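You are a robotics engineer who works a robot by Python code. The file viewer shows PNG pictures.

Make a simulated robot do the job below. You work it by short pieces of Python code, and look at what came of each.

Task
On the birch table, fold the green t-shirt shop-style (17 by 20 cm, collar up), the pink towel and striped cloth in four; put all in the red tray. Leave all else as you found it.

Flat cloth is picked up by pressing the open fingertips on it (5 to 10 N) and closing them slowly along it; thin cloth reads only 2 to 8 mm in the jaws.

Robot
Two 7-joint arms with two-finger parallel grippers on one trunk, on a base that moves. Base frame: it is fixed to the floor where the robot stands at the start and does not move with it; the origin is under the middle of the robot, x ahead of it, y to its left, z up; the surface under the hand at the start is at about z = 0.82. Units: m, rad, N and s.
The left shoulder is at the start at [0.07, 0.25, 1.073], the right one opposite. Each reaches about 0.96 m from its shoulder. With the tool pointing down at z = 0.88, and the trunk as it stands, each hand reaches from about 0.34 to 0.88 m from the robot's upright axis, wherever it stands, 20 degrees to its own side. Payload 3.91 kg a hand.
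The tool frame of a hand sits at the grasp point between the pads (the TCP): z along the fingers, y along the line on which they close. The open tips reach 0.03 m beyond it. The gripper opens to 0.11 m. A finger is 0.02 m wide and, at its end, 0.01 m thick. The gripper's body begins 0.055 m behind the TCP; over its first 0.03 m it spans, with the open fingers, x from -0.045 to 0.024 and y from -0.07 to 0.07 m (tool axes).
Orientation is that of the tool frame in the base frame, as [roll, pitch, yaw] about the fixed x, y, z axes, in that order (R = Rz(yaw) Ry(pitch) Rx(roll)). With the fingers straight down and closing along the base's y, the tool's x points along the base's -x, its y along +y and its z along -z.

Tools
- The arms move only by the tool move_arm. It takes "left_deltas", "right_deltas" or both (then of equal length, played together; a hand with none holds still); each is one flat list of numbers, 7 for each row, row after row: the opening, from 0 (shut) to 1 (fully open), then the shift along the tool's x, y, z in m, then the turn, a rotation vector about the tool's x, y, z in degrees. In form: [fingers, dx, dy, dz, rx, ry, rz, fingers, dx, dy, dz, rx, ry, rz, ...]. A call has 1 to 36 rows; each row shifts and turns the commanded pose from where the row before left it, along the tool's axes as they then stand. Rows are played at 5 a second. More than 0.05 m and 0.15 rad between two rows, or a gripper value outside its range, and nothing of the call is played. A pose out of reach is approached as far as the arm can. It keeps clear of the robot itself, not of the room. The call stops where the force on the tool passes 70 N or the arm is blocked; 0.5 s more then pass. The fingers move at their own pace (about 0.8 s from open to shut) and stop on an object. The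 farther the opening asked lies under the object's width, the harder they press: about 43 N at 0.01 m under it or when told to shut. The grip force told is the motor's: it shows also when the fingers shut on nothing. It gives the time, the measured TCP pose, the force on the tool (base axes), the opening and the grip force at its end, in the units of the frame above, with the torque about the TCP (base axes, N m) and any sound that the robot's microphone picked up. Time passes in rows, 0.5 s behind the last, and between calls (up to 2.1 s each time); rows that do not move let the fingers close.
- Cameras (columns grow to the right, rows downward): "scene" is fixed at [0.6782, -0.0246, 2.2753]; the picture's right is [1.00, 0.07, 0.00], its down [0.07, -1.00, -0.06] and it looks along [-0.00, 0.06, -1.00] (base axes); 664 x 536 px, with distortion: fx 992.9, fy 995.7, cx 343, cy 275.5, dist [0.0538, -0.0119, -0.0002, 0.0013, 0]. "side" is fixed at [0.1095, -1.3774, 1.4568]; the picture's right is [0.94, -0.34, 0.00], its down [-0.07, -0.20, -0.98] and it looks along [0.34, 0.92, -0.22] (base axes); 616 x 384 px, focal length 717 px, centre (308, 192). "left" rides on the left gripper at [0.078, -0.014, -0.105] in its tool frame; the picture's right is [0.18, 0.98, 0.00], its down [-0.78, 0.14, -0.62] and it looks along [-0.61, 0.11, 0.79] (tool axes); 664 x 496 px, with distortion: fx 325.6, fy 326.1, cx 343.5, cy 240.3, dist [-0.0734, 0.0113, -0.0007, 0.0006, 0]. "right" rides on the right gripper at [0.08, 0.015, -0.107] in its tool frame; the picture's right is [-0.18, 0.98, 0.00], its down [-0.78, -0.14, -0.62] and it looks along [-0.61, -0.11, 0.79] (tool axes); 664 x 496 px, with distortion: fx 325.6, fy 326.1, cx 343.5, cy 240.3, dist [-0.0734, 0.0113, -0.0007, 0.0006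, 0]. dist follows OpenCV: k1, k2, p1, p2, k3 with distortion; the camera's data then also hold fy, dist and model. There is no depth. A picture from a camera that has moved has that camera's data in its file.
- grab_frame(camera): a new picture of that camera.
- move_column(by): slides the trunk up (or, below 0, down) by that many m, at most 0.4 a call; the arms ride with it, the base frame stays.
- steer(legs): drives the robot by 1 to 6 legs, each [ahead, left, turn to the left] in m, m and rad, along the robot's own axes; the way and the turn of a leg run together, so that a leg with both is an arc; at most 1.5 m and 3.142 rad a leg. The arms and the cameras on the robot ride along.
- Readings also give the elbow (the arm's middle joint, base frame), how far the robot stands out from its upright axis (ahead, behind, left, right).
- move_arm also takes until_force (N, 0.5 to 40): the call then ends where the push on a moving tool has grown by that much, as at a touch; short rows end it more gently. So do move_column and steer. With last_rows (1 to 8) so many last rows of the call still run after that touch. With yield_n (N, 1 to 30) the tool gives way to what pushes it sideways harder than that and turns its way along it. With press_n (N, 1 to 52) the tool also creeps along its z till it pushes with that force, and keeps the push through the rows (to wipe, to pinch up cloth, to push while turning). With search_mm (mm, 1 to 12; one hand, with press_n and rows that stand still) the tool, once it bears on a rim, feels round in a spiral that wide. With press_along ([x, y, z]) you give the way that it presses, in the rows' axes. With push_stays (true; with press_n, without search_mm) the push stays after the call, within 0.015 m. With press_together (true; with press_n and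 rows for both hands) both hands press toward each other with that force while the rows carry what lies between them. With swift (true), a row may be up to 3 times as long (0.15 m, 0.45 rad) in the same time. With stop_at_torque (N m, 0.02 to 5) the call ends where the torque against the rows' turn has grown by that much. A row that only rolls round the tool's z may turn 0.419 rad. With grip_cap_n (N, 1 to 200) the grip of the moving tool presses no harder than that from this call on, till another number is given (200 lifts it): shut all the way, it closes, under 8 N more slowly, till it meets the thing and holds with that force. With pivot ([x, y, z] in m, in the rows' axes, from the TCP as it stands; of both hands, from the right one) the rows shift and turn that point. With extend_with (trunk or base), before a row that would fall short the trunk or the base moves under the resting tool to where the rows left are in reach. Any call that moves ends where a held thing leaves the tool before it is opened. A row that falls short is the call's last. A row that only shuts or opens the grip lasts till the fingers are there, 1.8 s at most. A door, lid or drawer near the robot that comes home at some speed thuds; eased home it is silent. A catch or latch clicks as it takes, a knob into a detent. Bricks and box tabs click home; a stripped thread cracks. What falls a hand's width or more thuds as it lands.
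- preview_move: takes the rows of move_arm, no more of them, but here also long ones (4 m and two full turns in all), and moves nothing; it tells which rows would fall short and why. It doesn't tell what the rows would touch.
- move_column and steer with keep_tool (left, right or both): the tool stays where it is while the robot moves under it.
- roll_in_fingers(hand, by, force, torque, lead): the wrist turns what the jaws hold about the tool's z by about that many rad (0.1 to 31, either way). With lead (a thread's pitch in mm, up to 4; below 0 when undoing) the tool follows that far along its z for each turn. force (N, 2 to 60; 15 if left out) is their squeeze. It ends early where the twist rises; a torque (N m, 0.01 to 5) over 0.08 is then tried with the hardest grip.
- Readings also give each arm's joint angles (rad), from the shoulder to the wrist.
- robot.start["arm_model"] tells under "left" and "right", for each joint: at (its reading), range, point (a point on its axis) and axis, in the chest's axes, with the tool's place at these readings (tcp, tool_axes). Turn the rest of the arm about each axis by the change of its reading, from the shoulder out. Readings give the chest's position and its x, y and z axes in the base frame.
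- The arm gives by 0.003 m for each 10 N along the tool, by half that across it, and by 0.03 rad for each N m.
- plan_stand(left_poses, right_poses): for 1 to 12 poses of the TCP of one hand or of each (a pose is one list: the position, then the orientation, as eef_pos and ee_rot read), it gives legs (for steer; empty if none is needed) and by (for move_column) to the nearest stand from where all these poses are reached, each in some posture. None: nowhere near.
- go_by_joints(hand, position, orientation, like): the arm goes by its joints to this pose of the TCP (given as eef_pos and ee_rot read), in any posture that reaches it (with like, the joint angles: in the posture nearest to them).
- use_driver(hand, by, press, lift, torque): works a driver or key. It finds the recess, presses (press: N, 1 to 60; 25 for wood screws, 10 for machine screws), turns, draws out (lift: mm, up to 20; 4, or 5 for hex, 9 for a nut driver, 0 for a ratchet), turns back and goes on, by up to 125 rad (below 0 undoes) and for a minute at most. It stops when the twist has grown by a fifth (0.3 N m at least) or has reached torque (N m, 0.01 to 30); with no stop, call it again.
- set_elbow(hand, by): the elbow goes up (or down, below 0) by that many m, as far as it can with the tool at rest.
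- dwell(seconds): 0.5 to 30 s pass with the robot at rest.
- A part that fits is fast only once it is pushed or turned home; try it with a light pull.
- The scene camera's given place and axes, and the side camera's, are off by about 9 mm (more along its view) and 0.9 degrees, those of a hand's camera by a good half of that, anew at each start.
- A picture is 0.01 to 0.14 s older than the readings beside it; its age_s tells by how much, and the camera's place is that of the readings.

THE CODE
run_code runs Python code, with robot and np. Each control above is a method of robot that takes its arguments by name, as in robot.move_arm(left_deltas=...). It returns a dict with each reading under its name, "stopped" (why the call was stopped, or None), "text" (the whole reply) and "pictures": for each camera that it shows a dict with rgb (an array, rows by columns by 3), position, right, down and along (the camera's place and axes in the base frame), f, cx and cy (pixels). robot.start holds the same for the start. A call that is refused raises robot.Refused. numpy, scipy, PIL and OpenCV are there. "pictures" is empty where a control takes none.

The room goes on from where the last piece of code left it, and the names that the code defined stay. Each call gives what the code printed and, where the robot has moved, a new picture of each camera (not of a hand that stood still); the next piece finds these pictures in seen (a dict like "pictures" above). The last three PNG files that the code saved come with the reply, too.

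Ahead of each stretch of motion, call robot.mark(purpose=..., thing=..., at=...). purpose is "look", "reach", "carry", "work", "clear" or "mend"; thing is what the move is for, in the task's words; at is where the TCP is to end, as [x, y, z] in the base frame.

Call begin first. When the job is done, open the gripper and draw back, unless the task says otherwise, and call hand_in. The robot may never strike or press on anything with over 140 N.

Request:
begin()

```text
The code runs in /workdir/runs/start0.
clock: 0.0
left_eef_pos: [0.6192, 0.2647, 1.3753]
left_ee_rot: [-3.137, 0.0, -3.14]
left_contact_force: [0.0, 0.0, 0.0]
left_moment: [0.0, 0.0, 0.0]
left_width: 0.1101
left_gripper_force: 0.1
left_joint angles: [2.569, 0.248, -2.445, 0.716, -0.59, 2.011, -2.889]
left_elbow: [0.294, 0.3355, 1.393]
right_eef_pos: [0.4677, -0.1855, 1.3515]
right_ee_rot: [-3.14, -0.003, -3.14]
right_contact_force: [0.0, 0.0, 0.0]
right_moment: [0.0, 0.0, 0.0]
right_width: 0.1101
right_gripper_force: 0.1
right_joint angles: [2.827, 0.449, -2.213, 1.395, -0.545, 1.868, -2.417]
right_elbow: [0.1951, -0.4088, 1.4191]
trunk travel left (down, up): [-0.508, 0.432]
robot x, y, heading: [-0.0008, -0.0008, -0.003]
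stands out: [0.67, 0.29, 0.42, 0.5]
chest position: [0.0036, -0.0001, 1.0726]
chest axes: [[1.0, 0.0, -0.0034], [0.0, 1.0, 0.0], [0.0034, 0.0, 1.0]]
at 0 s; pictures: scene, right, left, side
```

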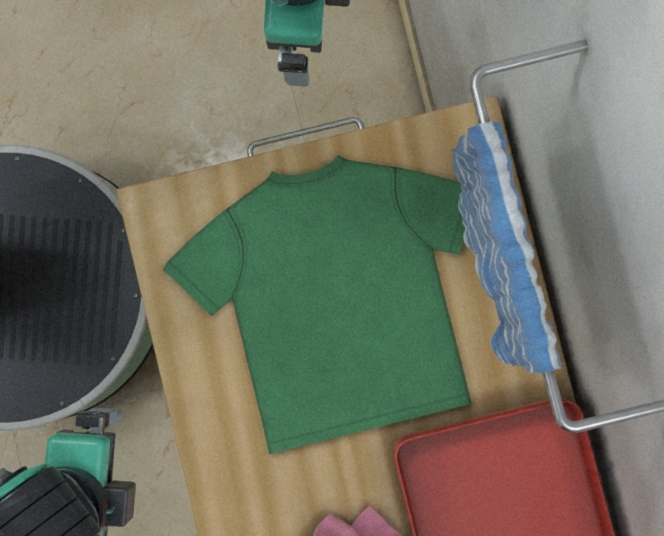

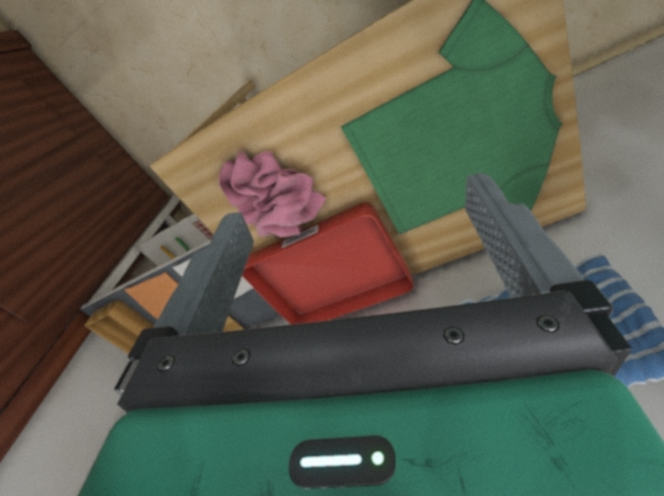

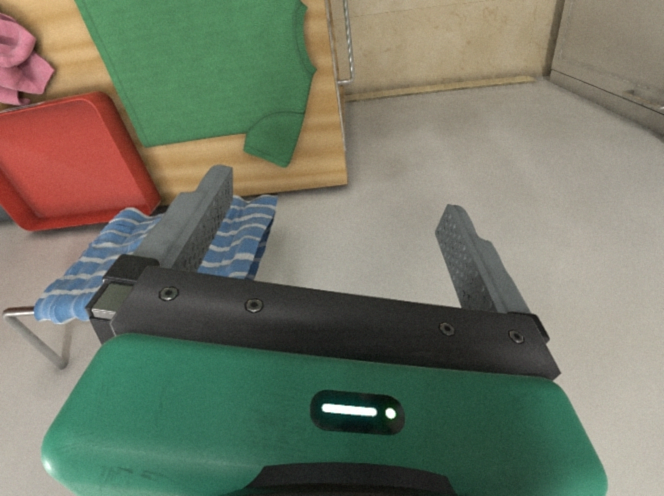

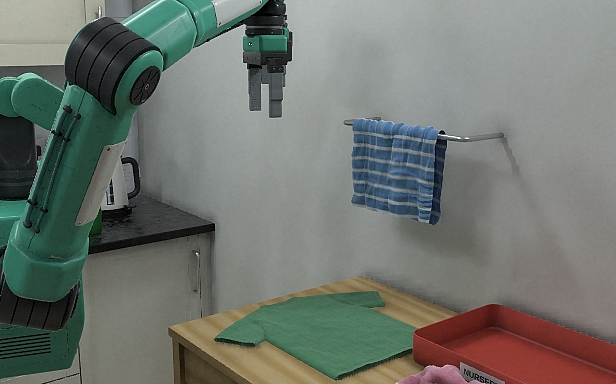

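```python
import cv2, json
from PIL import Image
S=robot.start
print(S.keys())
for k,p in S['pictures'].items():
    print(k,{a:(b if a!='rgb' else b.shape) for a,b in p.items()})
print(S['arm_model'])
def save(name,rgb,scale=2,crop=None):
    im=rgb
    if crop is not None:
        x0,y0,x1,y1=crop; im=im[y0:y1,x0:x1]
    im=cv2.resize(im,None,fx=scale,fy=scale,interpolation=cv2.INTER_CUBIC)
    Image.fromarray(im).save(name)
P0=S['pictures']
save('a.png',P0['scene']['rgb'],2)
save('b.png',P0['side']['rgb'],2)
save('c.png',P0['right']['rgb'],2)
```

```text
dict_keys(['stopped', 'text', 'clock', 'left_eef_pos', 'left_ee_rot', 'left_contact_force', 'left_moment', 'left_width', 'left_gripper_force', 'left_joint angles', 'left_elbow', 'right_eef_pos', 'right_ee_rot', 'right_contact_force', 'right_moment', 'right_width', 'right_gripper_force', 'right_joint angles', 'right_elbow', 'trunk travel left (down, up)', 'robot x, y, heading', 'stands out', 'chest position', 'chest axes', 'pictures', 'arm_model'])
scene {'position': array([ 0.6782, -0.0246,  2.2753]), 'right': array([0.9978, 0.0657, 0.    ]), 'down': array([ 0.0656, -0.9959, -0.0616]), 'along': array([-0.004 ,  0.0614, -0.9981]), 'f': 992.9, 'cx': 343.0, 'cy': 275.5, 'fy': 995.7, 'dist': array([ 0.0538, -0.0119, -0.0002,  0.0013,  0.    ]), 'model': 'radial', 'age_s': 0.019, 'rgb': (536, 664, 3)}
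right {'position': array([ 0.3883, -0.1707,  1.4591]), 'right': array([ 0.1779,  0.9841, -0.0031]), 'down': array([ 0.7786, -0.1388,  0.612 ]), 'along': array([ 0.6018, -0.1113, -0.7909]), 'f': 325.6, 'cx': 343.5, 'cy': 240.3, 'fy': 326.1, 'dist': array([-0.0734,  0.0113, -0.0007,  0.0006,  0.    ]), 'model': 'radial', 'age_s': 0.035, 'rgb': (496, 664, 3)}
left {'position': array([0.542 , 0.2506, 1.4806]), 'right': array([-0.1788,  0.9838, -0.0057]), 'down': array([0.7768, 0.1446, 0.6129]), 'along': array([ 0.6038,  0.1051, -0.7901]), 'f': 325.6, 'cx': 343.5, 'cy': 240.3, 'fy': 326.1, 'dist': array([-0.0734,  0.0113, -0.0007,  0.0006,  0.    ]), 'model': 'radial', 'age_s': 0.027, 'rgb': (496, 664, 3)}
side {'position': array([ 0.1095, -1.3774,  1.4568]), 'right': array([ 0.9388, -0.3443,  0.    ]), 'down': array([-0.0741, -0.2021, -0.9766]), 'along': array([ 0.3363,  0.9168, -0.2153]), 'f': 716.6, 'cx': 308.0, 'cy': 192.0, 'age_s': 0.029, 'rgb': (384, 616, 3)}
{'left': {'at': [2.56982, 0.24766, -2.44468, 0.71471, -0.58957, 2.01114, -2.88869], 'range': [[-1.15192, 2.96706], [-0.40143, 2.56563], [-2.56563, 2.56563], [0.03491, 2.51327], [-2.86234, 2.86234], [-2.00713, 2.00713], [-3.00197, 3.00197]], 'point': [[0.0664, 0.1744, 0.0005], [0.0664, 0.25, 0.0005], [0.129, 0.2795, 0.0986], [0.2897, 0.3356, 0.3218], [0.3889, 0.3219, 0.388], [0.6086, 0.2658, 0.4971], [0.609, 0.2655, 0.4421]], 'axis': [[0.0, -1.0, 0.0], [-0.8428, 0.0, 0.5382], [-0.5218, -0.2451, -0.8171], [0.4398, 0.7434, -0.5039], [-0.8732, 0.2228, -0.4335], [0.2488, 0.9686, -0.0034], [-0.0069, 0.0052, 1.0]], 'slides': [False, False, False, False, False, False, False], 'tcp': [0.6099, 0.2648, 0.3071], 'tool_axes': [[-1.0, -0.0014, -0.0069], [-0.0014, 1.0, -0.0053], [0.0069, -0.0052, -1.0]]}, 'right': {'at': [2.82708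, 0.44785, -2.21325, 1.39434, -0.54489, 1.86837, -2.41763], 'range': [[-1.15192, 2.96706], [-0.40143, 2.56563], [-2.56563, 2.56563], [0.03491, 2.51327], [-2.86234, 2.86234], [-2.00713, 2.00713], [-3.00197, 3.00197]], 'point': [[0.0664, -0.1744, 0.0006], [0.0664, -0.25, 0.0006], [0.0995, -0.3019, 0.1035], [0.1903, -0.4087, 0.3467], [0.278, -0.3447, 0.398], [0.4577, -0.185, 0.4722], [0.4579, -0.1851, 0.4172]], 'axis': [[0.0, -1.0, 0.0], [0.952, 0.0, -0.3061], [0.2759, -0.433, 0.8581], [-0.6827, 0.5402, 0.4921], [0.7145, 0.6345, 0.2949], [-0.6631, 0.7485, -0.0038], [0.0039, -0.0017, -1.0]], 'slides': [False, False, False, False, False, False, False], 'tcp': [0.4585, -0.1853, 0.2822], 'tool_axes': [[-1.0, -0.001, -0.0039], [-0.001, 1.0, -0.0017], [0.0039, -0.0017, -1.0]]}}
at 0 s; pictures: a.png, b.png, c.png
```

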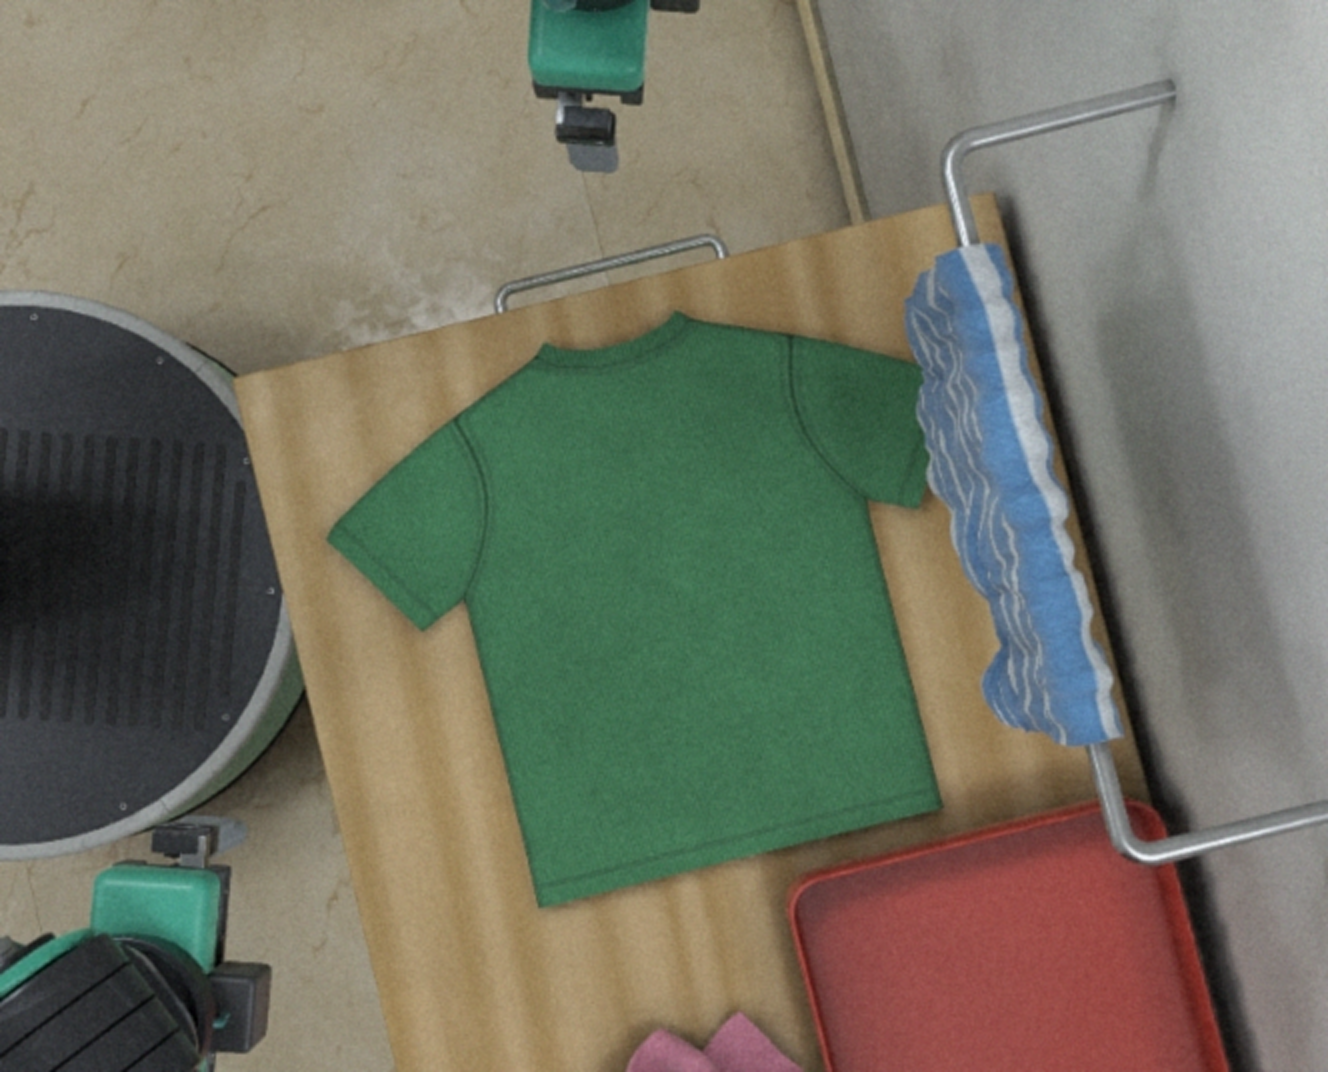

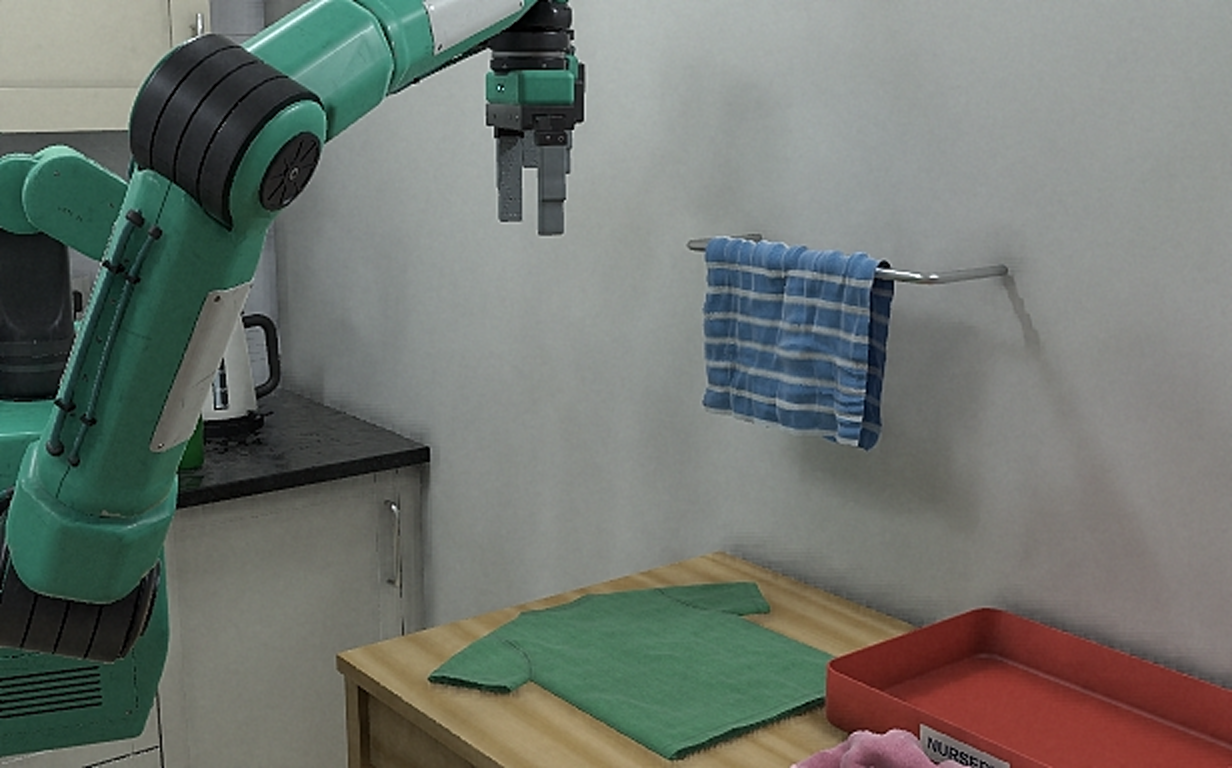

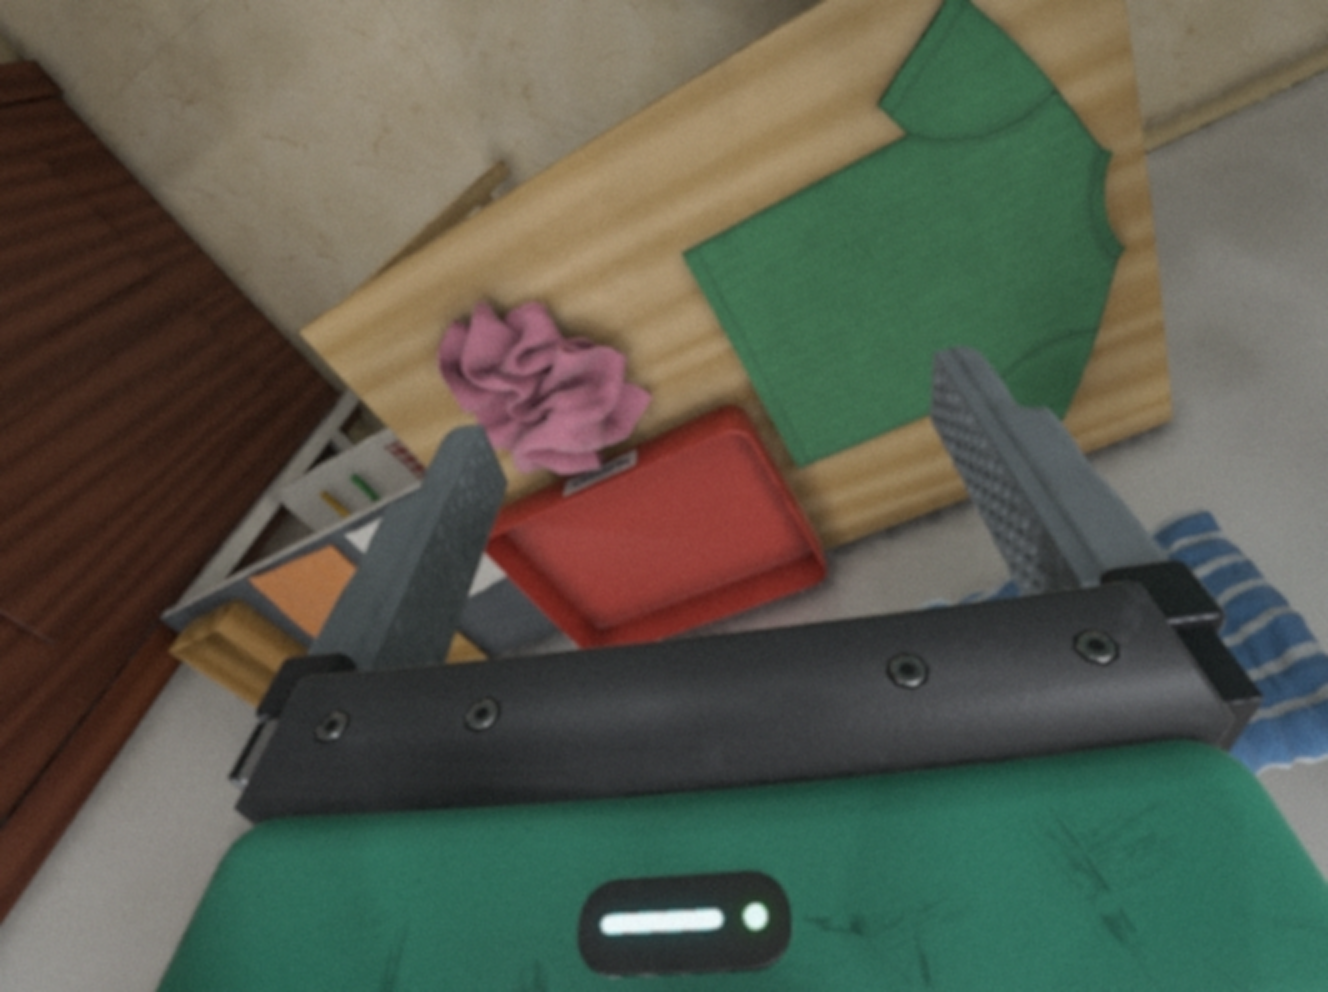

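```python
from scipy.spatial.transform import Rotation as Rot
def camK(p):
    K=np.array([[p['f'],0,p['cx']],[0,p.get('fy',p['f']),p['cy']],[0,0,1.]])
    d=np.array(p.get('dist',np.zeros(5)),float)
    R=np.array([p['right'],p['down'],p['along']],float)
    U,_,Vt=np.linalg.svd(R); R=U@Vt
    return K,d,R,np.array(p['position'],float)
def proj(p,X):
    K,d,R,c=camK(p)
    X=np.atleast_2d(np.array(X,float))
    Y=(X-c)@R.T
    x=Y[:,0]/Y[:,2]; y=Y[:,1]/Y[:,2]
    r2=x*x+y*y
    k=1+d[0]*r2+d[1]*r2**2+d[4]*r2**3
    xd=x*k+2*d[2]*x*y+d[3]*(r2+2*x*x); yd=y*k+d[2]*(r2+2*y*y)+2*d[3]*x*y
    uv=np.stack([K[0,0]*xd+K[0,2],K[1,1]*yd+K[1,2]],1)
    uv[(Y[:,2]<=0.01)|(r2>3.0)]=-1e4
    return uv
def ray(p,uv):
    K,d,R,c=camK(p)
    n=cv2.undistortPointsIter(np.array(uv,float).reshape(-1,1,2),K,d,None,None,(3,100,1e-9)).reshape(-1,2)
    v=np.c_[n,np.ones(len(n))]@R
    return c,v/np.linalg.norm(v,axis=1,keepdims=True)
def onz(p,uv,z):
    c,v=ray(p,uv)
    return c+v*((z-c[2])/v[:,2])[:,None]
def tri(obs):
    A=np.zeros((3,3));b=np.zeros(3);L=[]
    for p,uv in obs:
        c,v=ray(p,uv);v=v[0];M=np.eye(3)-np.outer(v,v);A+=M;b+=M@c;L.append((M,c))
    X=np.linalg.solve(A,b)
    return X,[float(np.linalg.norm(M@(X-c))) for M,c in L]
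np.set_printoptions(precision=4,suppress=True,linewidth=160)
sc,sd,rc,lc=P0['scene'],P0['side'],P0['right'],P0['left']
print('near-left corner',tri([(sc,[235/2,378/2]),(sd,[337/2,655/2])]))
print('far-left corner',tri([(sc,[994/2,194/2]),(sd,[720/2,552/2]),(rc,[1171/2,420/2]),(lc,[347,184])]))
print('hem near',tri([(sc,[540/2,907/2]),(sd,[672/2,757/2]),(rc,[684/2,255/2])]))
print('hem far',tri([(sc,[942/2,808/2]),(rc,[797/2,466/2]),(lc,[144,146])]))
print('sleeve near low',tri([(sc,[424/2,631/2]),(sd,[508/2,690/2]),(rc,[879/2,103/2])]))
print('sleeve near up',tri([(sc,[328/2,540/2]),(sd,[429/2,679/2])]))
print('rail corner R',tri([(sc,[1135/2,852/2]),(sd,[928/2,278/2])]))
print('rail corner L',tri([(sc,[957/2,148/2]),(sd,[692/2,245/2])]))
print('rail wall R',tri([(lc,[65,365]),(sd,[1005/2,270/2])]))
print('rail wall L',tri([(sc,[1173/2,90/2]),(sd,[760/2,237/2])]))
```

```text
near-left corner (array([0.3333, 0.171 , 0.8037]), [0.004720714911242157, 0.0047207149112422995])
far-left corner (array([0.8875, 0.3302, 0.8137]), [0.014984067005629152, 0.005100607886066062, 0.0032000750463958938, 0.012356884961251795])
hem near (array([ 0.5922, -0.208 ,  0.8149]), [0.01208664491844717, 0.0039530617719251435, 0.00912856173125184])
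hem far (array([ 0.8657, -0.1187,  0.8356]), [0.010859738302627514, 0.006839139805363214, 0.0044407360580383136])
sleeve near low (array([ 0.4892, -0.0128,  0.814 ]), [0.008617508112310115, 0.0009388119206903058, 0.009328413722110301])
sleeve near up (array([0.4131, 0.0547, 0.8106]), [0.005321010576669992, 0.005321010576670023])
rail corner R (array([ 0.9178, -0.1021,  1.2433]), [0.003992525102462226, 0.003992525102462437])
rail corner L (array([0.8058, 0.2581, 1.2422]), [0.003850690830532805, 0.003850690830532652])
rail wall R (array([ 1.0309, -0.0804,  1.2423]), [0.002113492301500864, 0.002113492301501214])
rail wall L (array([0.9167, 0.2951, 1.2435]), [0.004063466718235097, 0.0040634667182350365])
at 0 s; pictures: none, as the robot has not moved
```

```python
ZT=0.82
print(onz(sc,[[235/2,378/2],[994/2,194/2],[398/2,1071/2],[1150/2,800/2]],ZT))
a=onz(sc,[[235/2,378/2],[994/2,194/2],[398/2,1071/2]],ZT)
print(np.degrees(np.arctan2(*(a[1]-a[0])[[1,0]])),np.degrees(np.arctan2(*(a[0]-a[2])[[1,0]])))
TH=np.radians(17.3)
EU=np.array([np.cos(TH),np.sin(TH),0]);EV=np.array([-np.sin(TH),np.cos(TH),0]);EZ=np.array([0,0,1.])
def W(u,v,z): return u*EU+v*EV+z*EZ
def T(X): 
    X=np.array(X); return np.stack([X@EU,X@EV,X@EZ],-1)
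def top(p,z=ZT,ur=(0.25,1.1),vr=(-1.25,0.2),res=0.00125,grid=0.05,name=None):
    # picture: up = +u (away from the robot), left = +v
    vs=np.arange(vr[1],vr[0],-res); us=np.arange(ur[1],ur[0],-res)
    V,U=np.meshgrid(vs,us)
    X=U.reshape(-1,1)*EU+V.reshape(-1,1)*EV+z*EZ
    uv=proj(p,X).reshape(len(us),len(vs),2).astype(np.float32)
    im=cv2.remap(p['rgb'],uv[...,0],uv[...,1],cv2.INTER_CUBIC)
    if grid:
        ov=im.copy()
        for u in np.arange(np.ceil(ur[0]/grid)*grid,ur[1],grid):
            r=int(round((ur[1]-u)/res)); cv2.line(ov,(0,r),(im.shape[1],r),(255,255,255),1)
        for v in np.arange(np.ceil(vr[0]/grid)*grid,vr[1],grid):
            c=int(round((vr[1]-v)/res)); cv2.line(ov,(c,0),(c,im.shape[0]),(255,255,255),1)
        im=cv2.addWeighted(im,0.78,ov,0.22,0)
        for u in np.arange(np.ceil(ur[0]/grid)*grid,ur[1],grid):
            r=int(round((ur[1]-u)/res)); cv2.putText(im,'%.2f'%u,(2,r+4),0,0.4,(255,255,0),1)
        for v in np.arange(np.ceil(vr[0]/grid)*grid,vr[1],grid):
            c=int(round((vr[1]-v)/res)); cv2.putText(im,'%.2f'%v,(c-18,12),0,0.36,(255,255,0),1)
    if name: Image.fromarray(im).save(name)
    return im
top(sc,name='a.png');top(rc,name='b.png');top(lc,name='c.png')
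```

```text
[[ 0.3325  0.1701  0.82  ]
 [ 0.8823  0.3433  0.82  ]
 [ 0.4899 -0.3217  0.82  ]
 [ 1.02   -0.093   0.82  ]]
17.480719963571417 107.74770304285612
at 0 s; pictures: a.png, b.png, c.png
```

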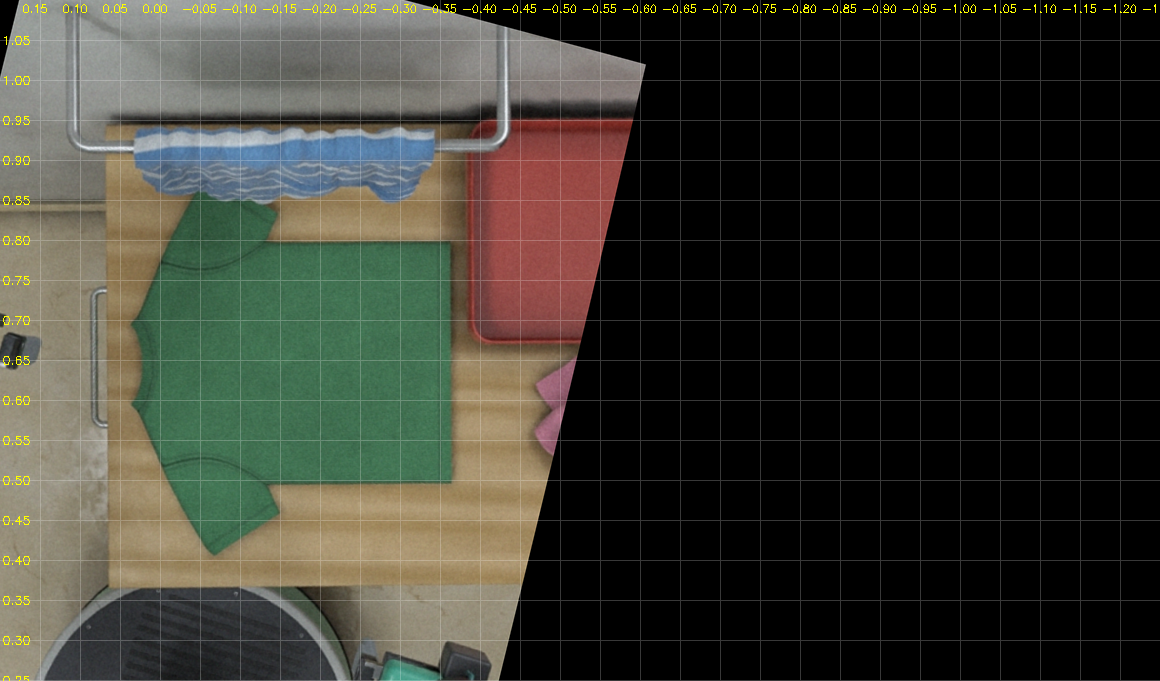

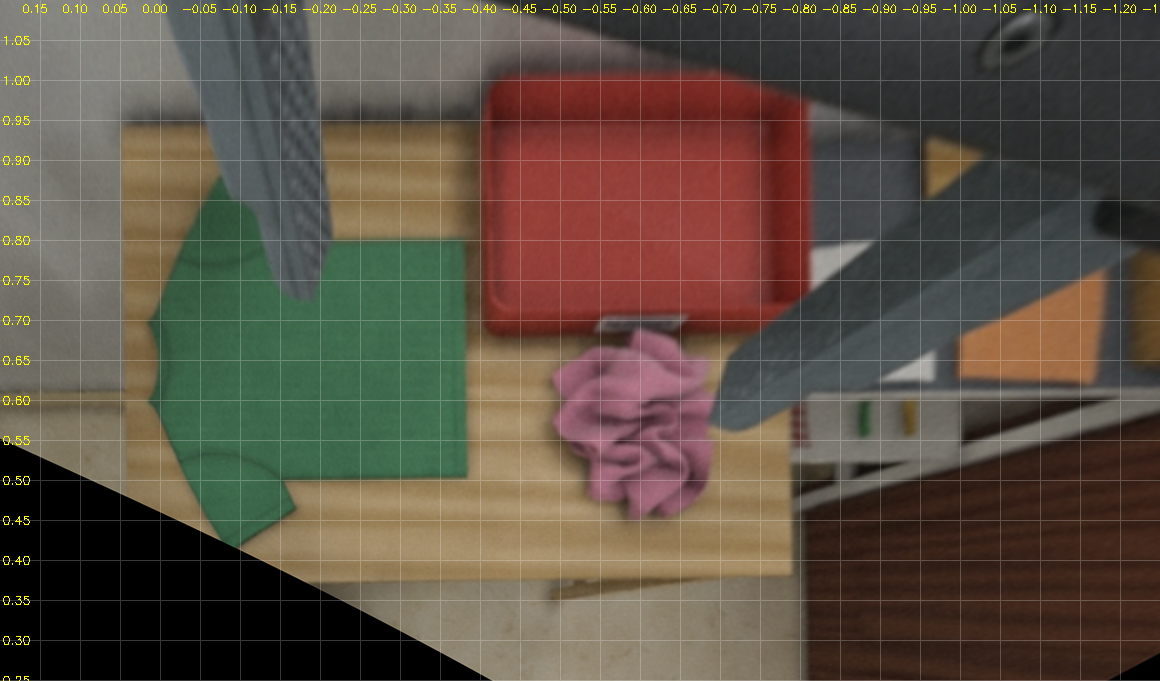

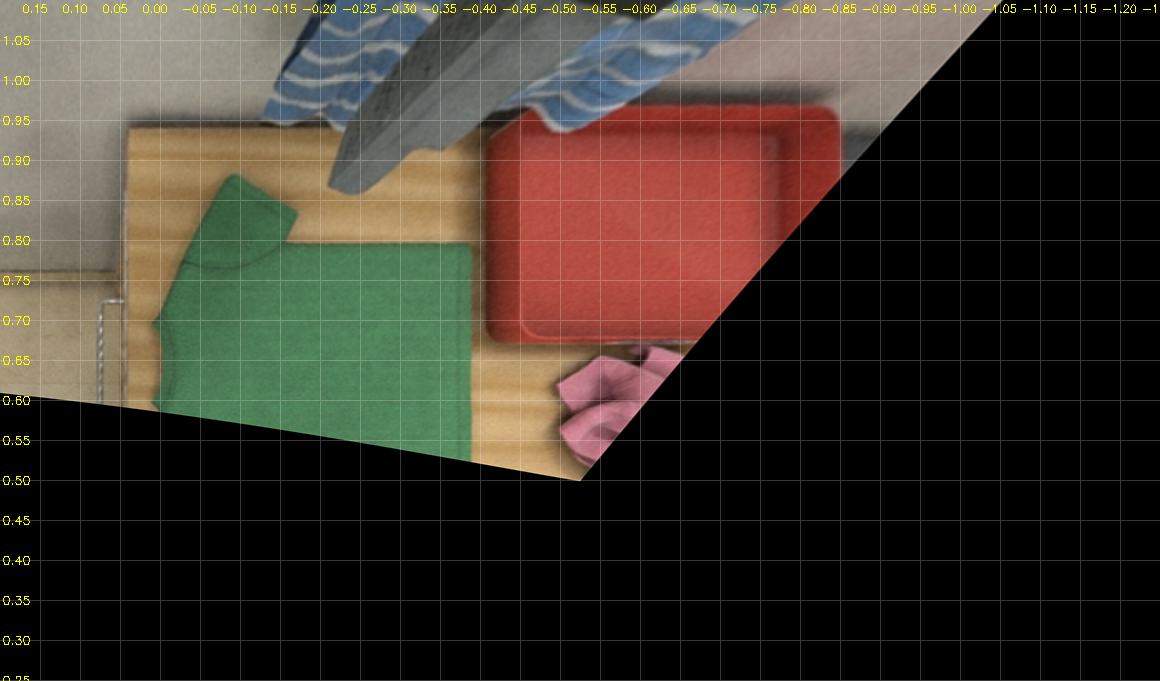

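```python
def zoom(p,box,scale=4,step=20):
    x0,y0,x1,y1=box
    rgb=p['rgb'] if isinstance(p,dict) else p
    im=cv2.resize(rgb[y0:y1,x0:x1],None,fx=scale,fy=scale,interpolation=cv2.INTER_CUBIC)
    for x in range((x0//step+1)*step,x1,step):
        c=int((x-x0+0.5)*scale); cv2.line(im,(c,0),(c,8),(255,255,0),1); cv2.putText(im,str(x),(c-12,20),0,0.4,(255,255,0),1)
    for y in range((y0//step+1)*step,y1,step):
        r=int((y-y0+0.5)*scale); cv2.line(im,(0,r),(8,r),(255,255,0),1); cv2.putText(im,str(y),(10,r+4),0,0.4,(255,255,0),1)
    return im
def sv(name,im): Image.fromarray(im).save(name)
def poseR(rpy): return Rot.from_euler('xyz',rpy).as_matrix()
def tips(r,h):
    R=poseR(r[h+'_ee_rot']);p=np.array(r[h+'_eef_pos']);w=r[h+'_width']
    return np.array([p+R@[sx*0.01,sy*(w/2+k*0.01),0.03] for sy in(-1,1) for k in (0,1) for sx in(-1,1)])
def mark(im,box,scale,uv,col=(255,0,0)):
    for u,v in uv:
        cv2.circle(im,(int((u-box[0]+0.5)*scale),int((v-box[1]+0.5)*scale)),2,col,-1)
    return im
b=(240,0,370,100);i1=mark(zoom(sc,b,5),b,5,proj(sc,tips(S,'left')))
b=(30,390,160,490);i2=mark(zoom(sc,b,5),b,5,proj(sc,tips(S,'right')))
sv('a.png',np.hstack([i1,i2]))
b=(160,140,500,384);sv('b.png',zoom(sd,b,4))
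b=(190,130,560,330);i=mark(zoom(rc,b,3),b,3,proj(rc,tips(S,'right')))
b=(150,130,520,330);j=mark(zoom(lc,b,3),b,3,proj(lc,tips(S,'left')))
sv('c.png',np.vstack([i,j]))
```

```text
at 0 s; pictures: a.png, b.png, c.png
```

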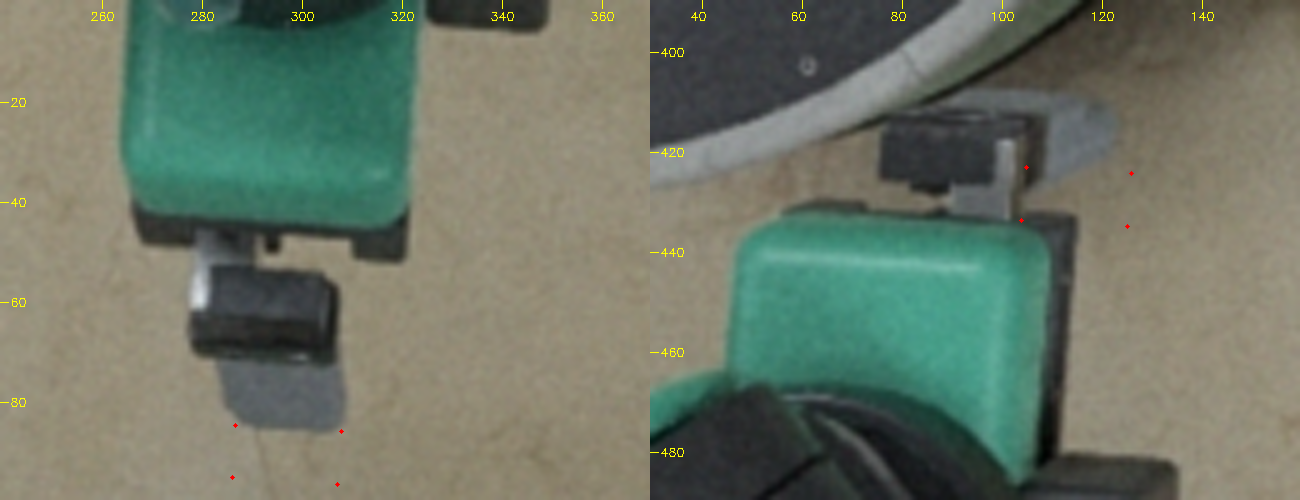

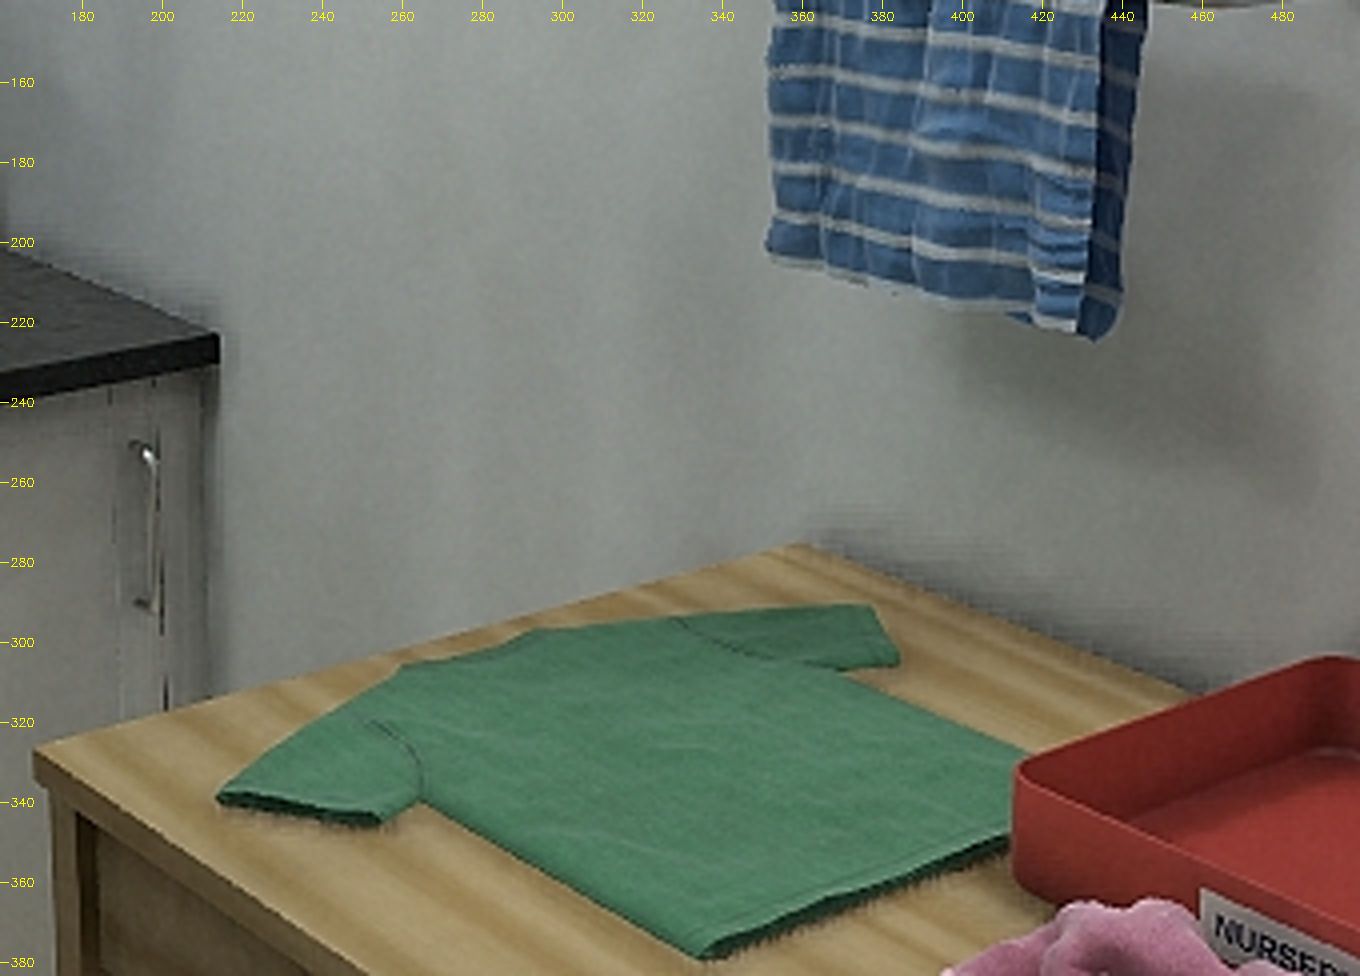

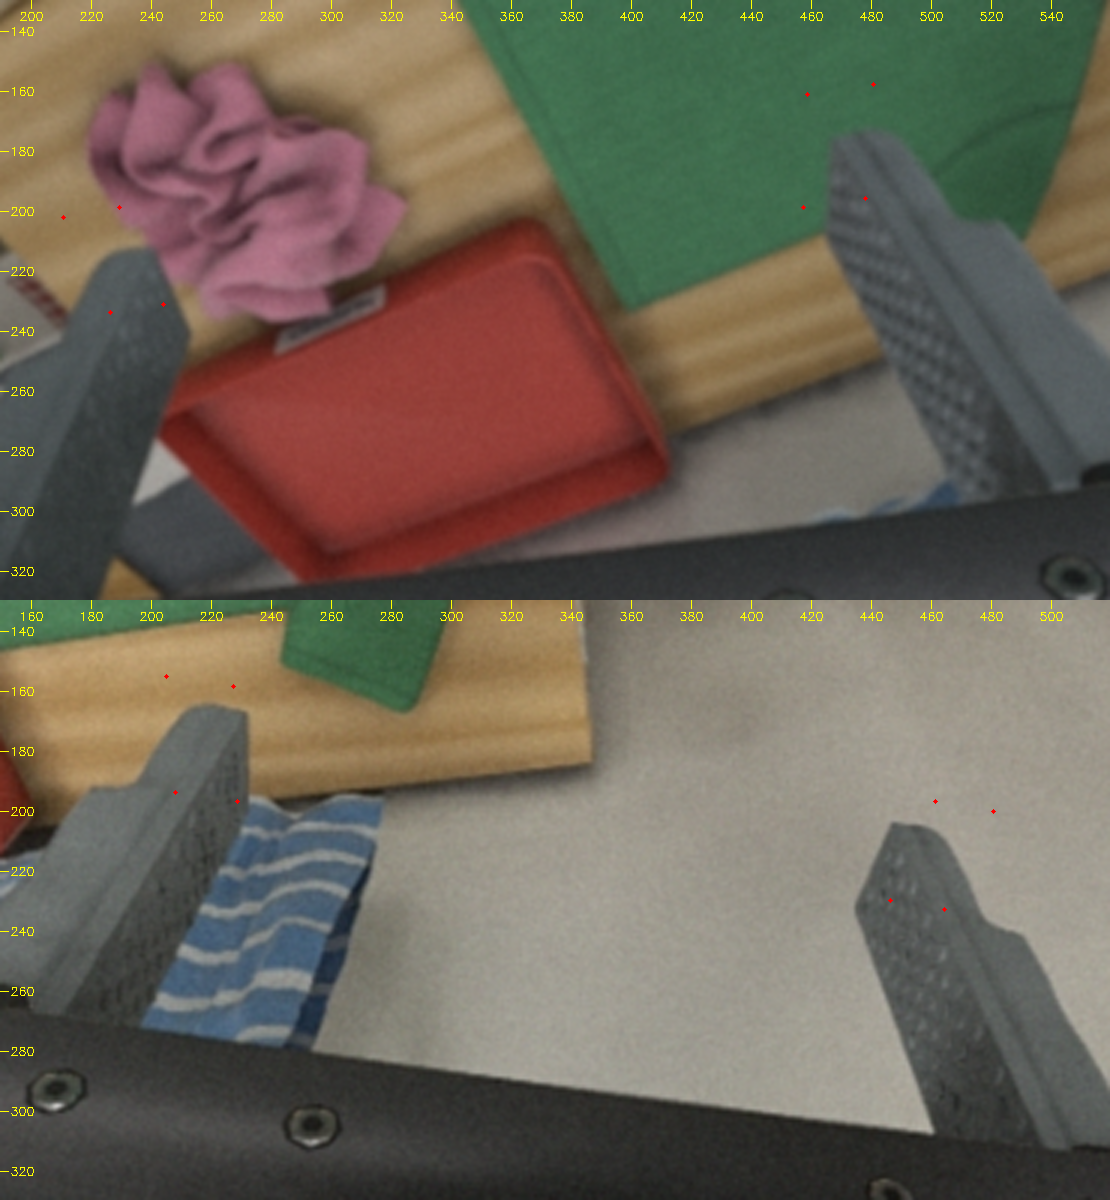

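```python
from scipy.optimize import least_squares
CAL={k:np.zeros(6) for k in('scene','side','left','right')}
def corr(p,k,cal=None):
    d=(cal or CAL)[k]
    K,dd,R,c=camK(p)
    q=dict(p); R2=Rot.from_rotvec(d[3:]).as_matrix()@R
    q['position']=c+R.T@d[:3]; q['right'],q['down'],q['along']=R2
    return q
def toolpt(r,h,x): return np.array(r[h+'_eef_pos'])+poseR(r[h+'_ee_rot'])@np.array(x)
h2=lambda x,y:[x/2-0.25,y/2-0.25]
FEAT={ # name: (z prior, sigma, observations)
'tNL':(0,0,[('scene',sc,h2(235,378)),('side',sd,[167.5,327])]),
'tFL':(0,0,[('scene',sc,h2(994,194)),('side',sd,[360,275]),('right',rc,h2(1171,420)),('left',lc,[347,184])]),
'hemN':(0.005,0,[('scene',sc,h2(540,907)),('side',sd,[335.5,377.5]),('right',rc,h2(684,255))]),
'hemF':(0.005,0,[('scene',sc,h2(942,808)),('right',rc,[399.5,233.5]),('left',lc,[143,146.5])]),
'slNlo':(0.005,0,[('scene',sc,h2(424,631)),('side',sd,[254,344]),('right',rc,h2(879,103))]),
'slNup':(0.005,0,[('scene',sc,h2(328,540)),('side',sd,[213.5,339])]),
'slFlo':(0.005,0,[('scene',sc,h2(921,508)),('side',sd,[384,305]),('left',lc,[243,151])]),
'slFup':(0.005,0,[('side',sd,[377.5,291]),('left',lc,[286,167.5])]),
'pitN':(0.005,0,[('scene',sc,h2(467,599)),('side',sd,[265,339]),('right',rc,h2(904,135))]),
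'nkN':(0.007,0,[('scene',sc,h2(545,343)),('side',sd,[260,305.5]),('right',rc,h2(1111,152)),('left',lc,[307,6])]),
'nkF':(0.007,0,[('scene',sc,h2(677,311)),('side',sd,[293,297]),('right',rc,h2(1125,247)),('left',lc,[316,69])]),
}
KNOWN=[('right',rc,toolpt(S,'right',[.009,.055,.03]),[467,175],2),('right',rc,toolpt(S,'right',[-.009,.055,.03]),[465,209],2),
('right',rc,toolpt(S,'right',[.009,-.055,.03]),[241,213],2),('right',rc,toolpt(S,'right',[-.009,-.055,.03]),[253,241],2),
('left',lc,toolpt(S,'left',[.009,-.055,.03]),[232,167],2),('left',lc,toolpt(S,'left',[-.009,-.055,.03]),[232,201],2),
('left',lc,toolpt(S,'left',[.009,.055,.03]),[447,204],2),('left',lc,toolpt(S,'left',[-.009,.055,.03]),[434.5,232],2),
('scene',sc,toolpt(S,'left',[0,-.063,.03]),[297,85.5],3.5),('scene',sc,toolpt(S,'right',[-.009,.059,.03]),[122,415],3.5),
('side',sd,toolpt(S,'right',[0,-.06,.03]),h2(551,235),2.5),('side',sd,toolpt(S,'right',[0,.06,.03]),h2(510,221),2.5)]
def BA(ztprior=(0.82,0.01),verbose=True):
    global ZT
    names=list(FEAT);ks=list(CAL)
    X0=[tri([(corr(p,k),uv) for k,p,uv in FEAT[n][2]])[0] for n in names]
    x0=np.r_[np.concatenate([CAL[k] for k in ks]),ZT,np.concatenate(X0)]
    def f(x):
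        cal={k:x[6*i:6*i+6] for i,k in enumerate(ks)};zt=x[24];r=[]
        for k in ks:
            s=np.r_[.006,.006,.01,.009,.009,.009] if k in('scene','side') else np.r_[.0035,.0035,.005,.006,.006,.006]
            r+=list(cal[k]/s)
        r.append((zt-ztprior[0])/ztprior[1])
        for i,n in enumerate(names):
            X=x[25+3*i:28+3*i]
            if FEAT[n][0] is not None: r.append((X[2]-zt-FEAT[n][0])/0.002)
            for k,p,uv in FEAT[n][2]:
                s=1.0 if k in('scene','side') else 1.0+0.003*325/np.linalg.norm(X-p['position'])
                r+=list((proj(corr(p,k,cal),X)[0]-uv)/s)
        for k,p,X,uv,s in KNOWN: r+=list((proj(corr(p,k,cal),X)[0]-uv)/s)
        return np.array(r)
    o=least_squares(f,x0,x_scale=0.01,loss='soft_l1')
    for i,k in enumerate(ks): CAL[k]=o.x[6*i:6*i+6]
    ZT=o.x[24]
    pts={n:o.x[25+3*i:28+3*i] for i,n in enumerate(names)}
    if verbose:
        print('cost',o.cost,'n',len(o.fun),'max',np.abs(o.fun).max(),'ZT',ZT)
        for k in ks: print(k,CAL[k][:3]*1000,np.degrees(CAL[k][3:]))
        for n in names: print(n,T(pts[n]))
    return pts
pts=BA()
```

```text
cost 12.275866241733297 n 126 max 2.3349502448714 ZT 0.8156327806181671
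scene [0.9439 0.1502 0.1844] [0.7797 0.0147 0.1955]
side [0.3646 3.1422 1.8626] [-0.1578  0.0137 -0.1109]
left [  1.0782  -1.3978 -11.6748] [ 0.0704 -0.4948  0.1288]
right [-4.5924 -5.3336 -2.0226] [-0.1058  0.0054 -0.2213]
tNL [0.3625 0.0438 0.8153]
tFL [0.9396 0.047  0.8158]
hemN [ 0.4954 -0.3839  0.8213]
hemF [ 0.7946 -0.3816  0.8207]
slNlo [ 0.4567 -0.169   0.822 ]
slNup [ 0.4036 -0.0888  0.821 ]
slFlo [ 0.8314 -0.166   0.8206]
slFup [ 0.8833 -0.0845  0.8206]
pitN [ 0.4926 -0.1544  0.8204]
nkN [0.5911 0.0151 0.8218]
nkF [0.691  0.0158 0.8213]
at 0 s; pictures: none, as the robot has not moved
```

```python
TH=np.radians(17.7)
EU=np.array([np.cos(TH),np.sin(TH),0]);EV=np.array([-np.sin(TH),np.cos(TH),0])
for n in pts: print(n,T(pts[n]))
C0={k:corr(P0[k],k) for k in P0}
i1=top(C0['scene'],0.0,(-0.4,1.1),(-1.5,0.5),0.004,0.25);i2=top(C0['right'],0.0,(-0.4,1.1),(-1.5,0.5),0.004,0.25)
sv('a.png',np.hstack([i1,i2]))
def t2(*o): 
    X,e=tri([(C0[k],uv) for k,uv in o]); return T(X),np.round(e,4)
print('rail R',t2(('scene',h2(1135,852)),('side',h2(928,278))),'L',t2(('scene',h2(957,148)),('side',h2(692,245))))
print('cloth bottom L front',t2(('side',[351,203]),('left',[277,196]),('right',h2(1210,512))))
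print('cloth top L',t2(('side',h2(708,238)),('scene',h2(965,245))))
print('cloth top R',t2(('side',h2(882,260)),('scene',h2(1098,745))))
print('tray NL top',t2(('side',[414,331]),('scene',h2(797,885)),('right',h2(738,408))))
print('tray FL top',t2(('side',[493,303.5]),('scene',h2(1155,810)),('right',h2(827,578))))
AM=S['arm_model']
def fk(h,q):
    m=AM[h];R=np.eye(3);t=np.zeros(3);P=[];A=[]
    for i in range(7):
        a=np.array(m['axis'][i]);p=np.array(m['point'][i])
        P.append(R@p+t);A.append(R@a)
        Ri=Rot.from_rotvec(a/np.linalg.norm(a)*(q[i]-m['at'][i])).as_matrix()
        t=R@(p-Ri@p)+t;R=R@Ri
    return R@np.array(m['tcp'])+t,R@np.array(m['tool_axes']).T,np.array(P),np.array(A)
def ik(h,q,p,R,it=60):
    q=np.array(q,float);rg=np.array(AM[h]['range'])
    for _ in range(it):
        x,Rx,P,A=fk(h,q)
        e=np.r_[p-x,0.3*Rot.from_matrix(R@Rx.T).as_rotvec()]
        if np.linalg.norm(e)<2e-4:break
        J=np.vstack([np.cross(A,x-P).T,0.3*A.T])
        w=np.ones(7)
        for _2 in range(3):
            Jw=J*w;dq=w*(Jw.T@np.linalg.solve(Jw@Jw.T+1e-4*np.eye(6),e))
            bad=((q+dq<rg[:,0])|(q+dq>rg[:,1]))&(w>0)
            if not bad.any():break
            w[bad]=0
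        q=np.clip(q+dq*min(1,0.3/max(1e-9,np.abs(dq).max())),rg[:,0],rg[:,1])
    return q,np.linalg.norm(e)
RT=lambda: np.array([EU,EV,EZ]).T
def ori_t(yaw=0,tilt=0,roll=0):
    # in table axes; yaw about up, tilt>0: fingers point to tool -x side (away from camera), roll about tool x
    return Rot.from_euler('z',yaw,degrees=True).as_matrix()@np.diag([-1.,1,-1])@Rot.from_euler('y',-tilt,degrees=True).as_matrix()@Rot.from_euler('x',roll,degrees=True).as_matrix()
print(ori_t(0,30))
for h,path in(('left',[(0.43,-.12,30),(0.55,-.12,0),(0.68,-.12,-30),(0.86,-.12,30),(0.6,-.12,45)]),('right',[(0.5,-.36,30),(0.55,-.36,0),(0.61,-.36,-30),(0.79,-.36,20),(0.68,-.36,45)])):
    q=AM[h]['at'];x0,R0,_,_=fk(h,q)
    for u,v,tl in path:
        R1=ori_t(0,tl);x1=np.array([u-0.035,v+0.26,0.82-1.073])-R1[:,2]*0.03
        for s in np.linspace(0,1,12):
            q,e=ik(h,q,x0+(x1-x0)*s,R0@Rot.from_rotvec(s*Rot.from_matrix(R0.T@R1).as_rotvec()).as_matrix())
        x0,R0=x1,R1
        print(h,u,v,tl,np.round(q,2),round(e,4),fk(h,q)[2][3]+[0.035,-.26,1.073])
```

```text
tNL [0.3628 0.0413 0.8153]
tFL [0.9399 0.0404 0.8158]
hemN [ 0.4927 -0.3873  0.8213]
hemF [ 0.7919 -0.3872  0.8207]
slNlo [ 0.4555 -0.1722  0.822 ]
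slNup [ 0.403  -0.0916  0.821 ]
slFlo [ 0.8302 -0.1718  0.8206]
slFup [ 0.8827 -0.0906  0.8206]
pitN [ 0.4915 -0.1578  0.8204]
nkN [0.5912 0.0109 0.8218]
nkF [0.691  0.011  0.8213]
rail R (array([ 0.8376, -0.3857,  1.2465]), array([0.0004, 0.0004])) L (array([ 0.8388, -0.0117,  1.246 ]), array([0.0007, 0.0007]))
cloth bottom L front (array([ 0.8221, -0.0548,  1.054 ]), array([0.0017, 0.0013, 0.002 ]))
cloth top L (array([ 0.8253, -0.0619,  1.2601]), array([0.0029, 0.0029]))
cloth top R (array([ 0.8309, -0.3277,  1.2597]), array([0.0003, 0.0003]))
tray NL top (array([ 0.67  , -0.4098,  0.8671]), array([0.0122, 0.0054, 0.0164]))
tray FL top (array([ 0.9298, -0.4135,  0.8743]), array([0.0016, 0.0041, 0.0029]))
[[-0.866  0.     0.5  ]
 [ 0.     1.     0.   ]
 [-0.5    0.    -0.866]]
left 0.43 -0.12 30 [ 2.22  0.26 -2.46  2.47 -2.17  0.97 -0.82] 0.0359 [0.421  0.0815 1.2969]
left 0.55 -0.12 0 [ 2.14  0.44 -2.39  1.96 -1.21  0.91 -1.96] 0.0 [0.4188 0.1474 1.2604]
left 0.68 -0.12 -30 [ 1.76  0.21 -2.24  0.97 -0.74  1.64 -2.6 ] 0.0 [0.4909 0.0579 1.1377]
left 0.86 -0.12 30 [ 1.91  0.2  -2.46  1.19 -1.35  0.65 -2.17] 0.0 [0.4785 0.0556 1.1915]
left 0.6 -0.12 45 [ 2.11  0.38 -2.5   2.24 -2.51  1.03 -0.88] 0.0 [0.4329 0.1258 1.2526]
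right 0.5 -0.36 30 [ 2.33  0.09 -2.55  2.36 -2.19  0.76 -0.72] 0.0 [ 0.4019 -0.5345  1.3371]
right 0.55 -0.36 0 [ 2.18  0.29 -2.44  1.92 -1.09  0.83 -1.96] 0.0 [ 0.427  -0.6105  1.2838]
right 0.61 -0.36 -30 [ 1.87  0.23 -2.29  1.29 -0.68  1.46 -2.44] 0.0 [ 0.4801 -0.5877  1.1778]
right 0.79 -0.36 20 [ 1.99  0.16 -2.47  1.32 -1.18  0.75 -2.18] 0.0 [ 0.4704 -0.5601  1.2206]
right 0.68 -0.36 45 [ 2.11  0.21 -2.53  1.97 -2.38  0.85 -0.94] 0.0 [ 0.4475 -0.5833  1.2611]
at 0 s; pictures: a.png
```

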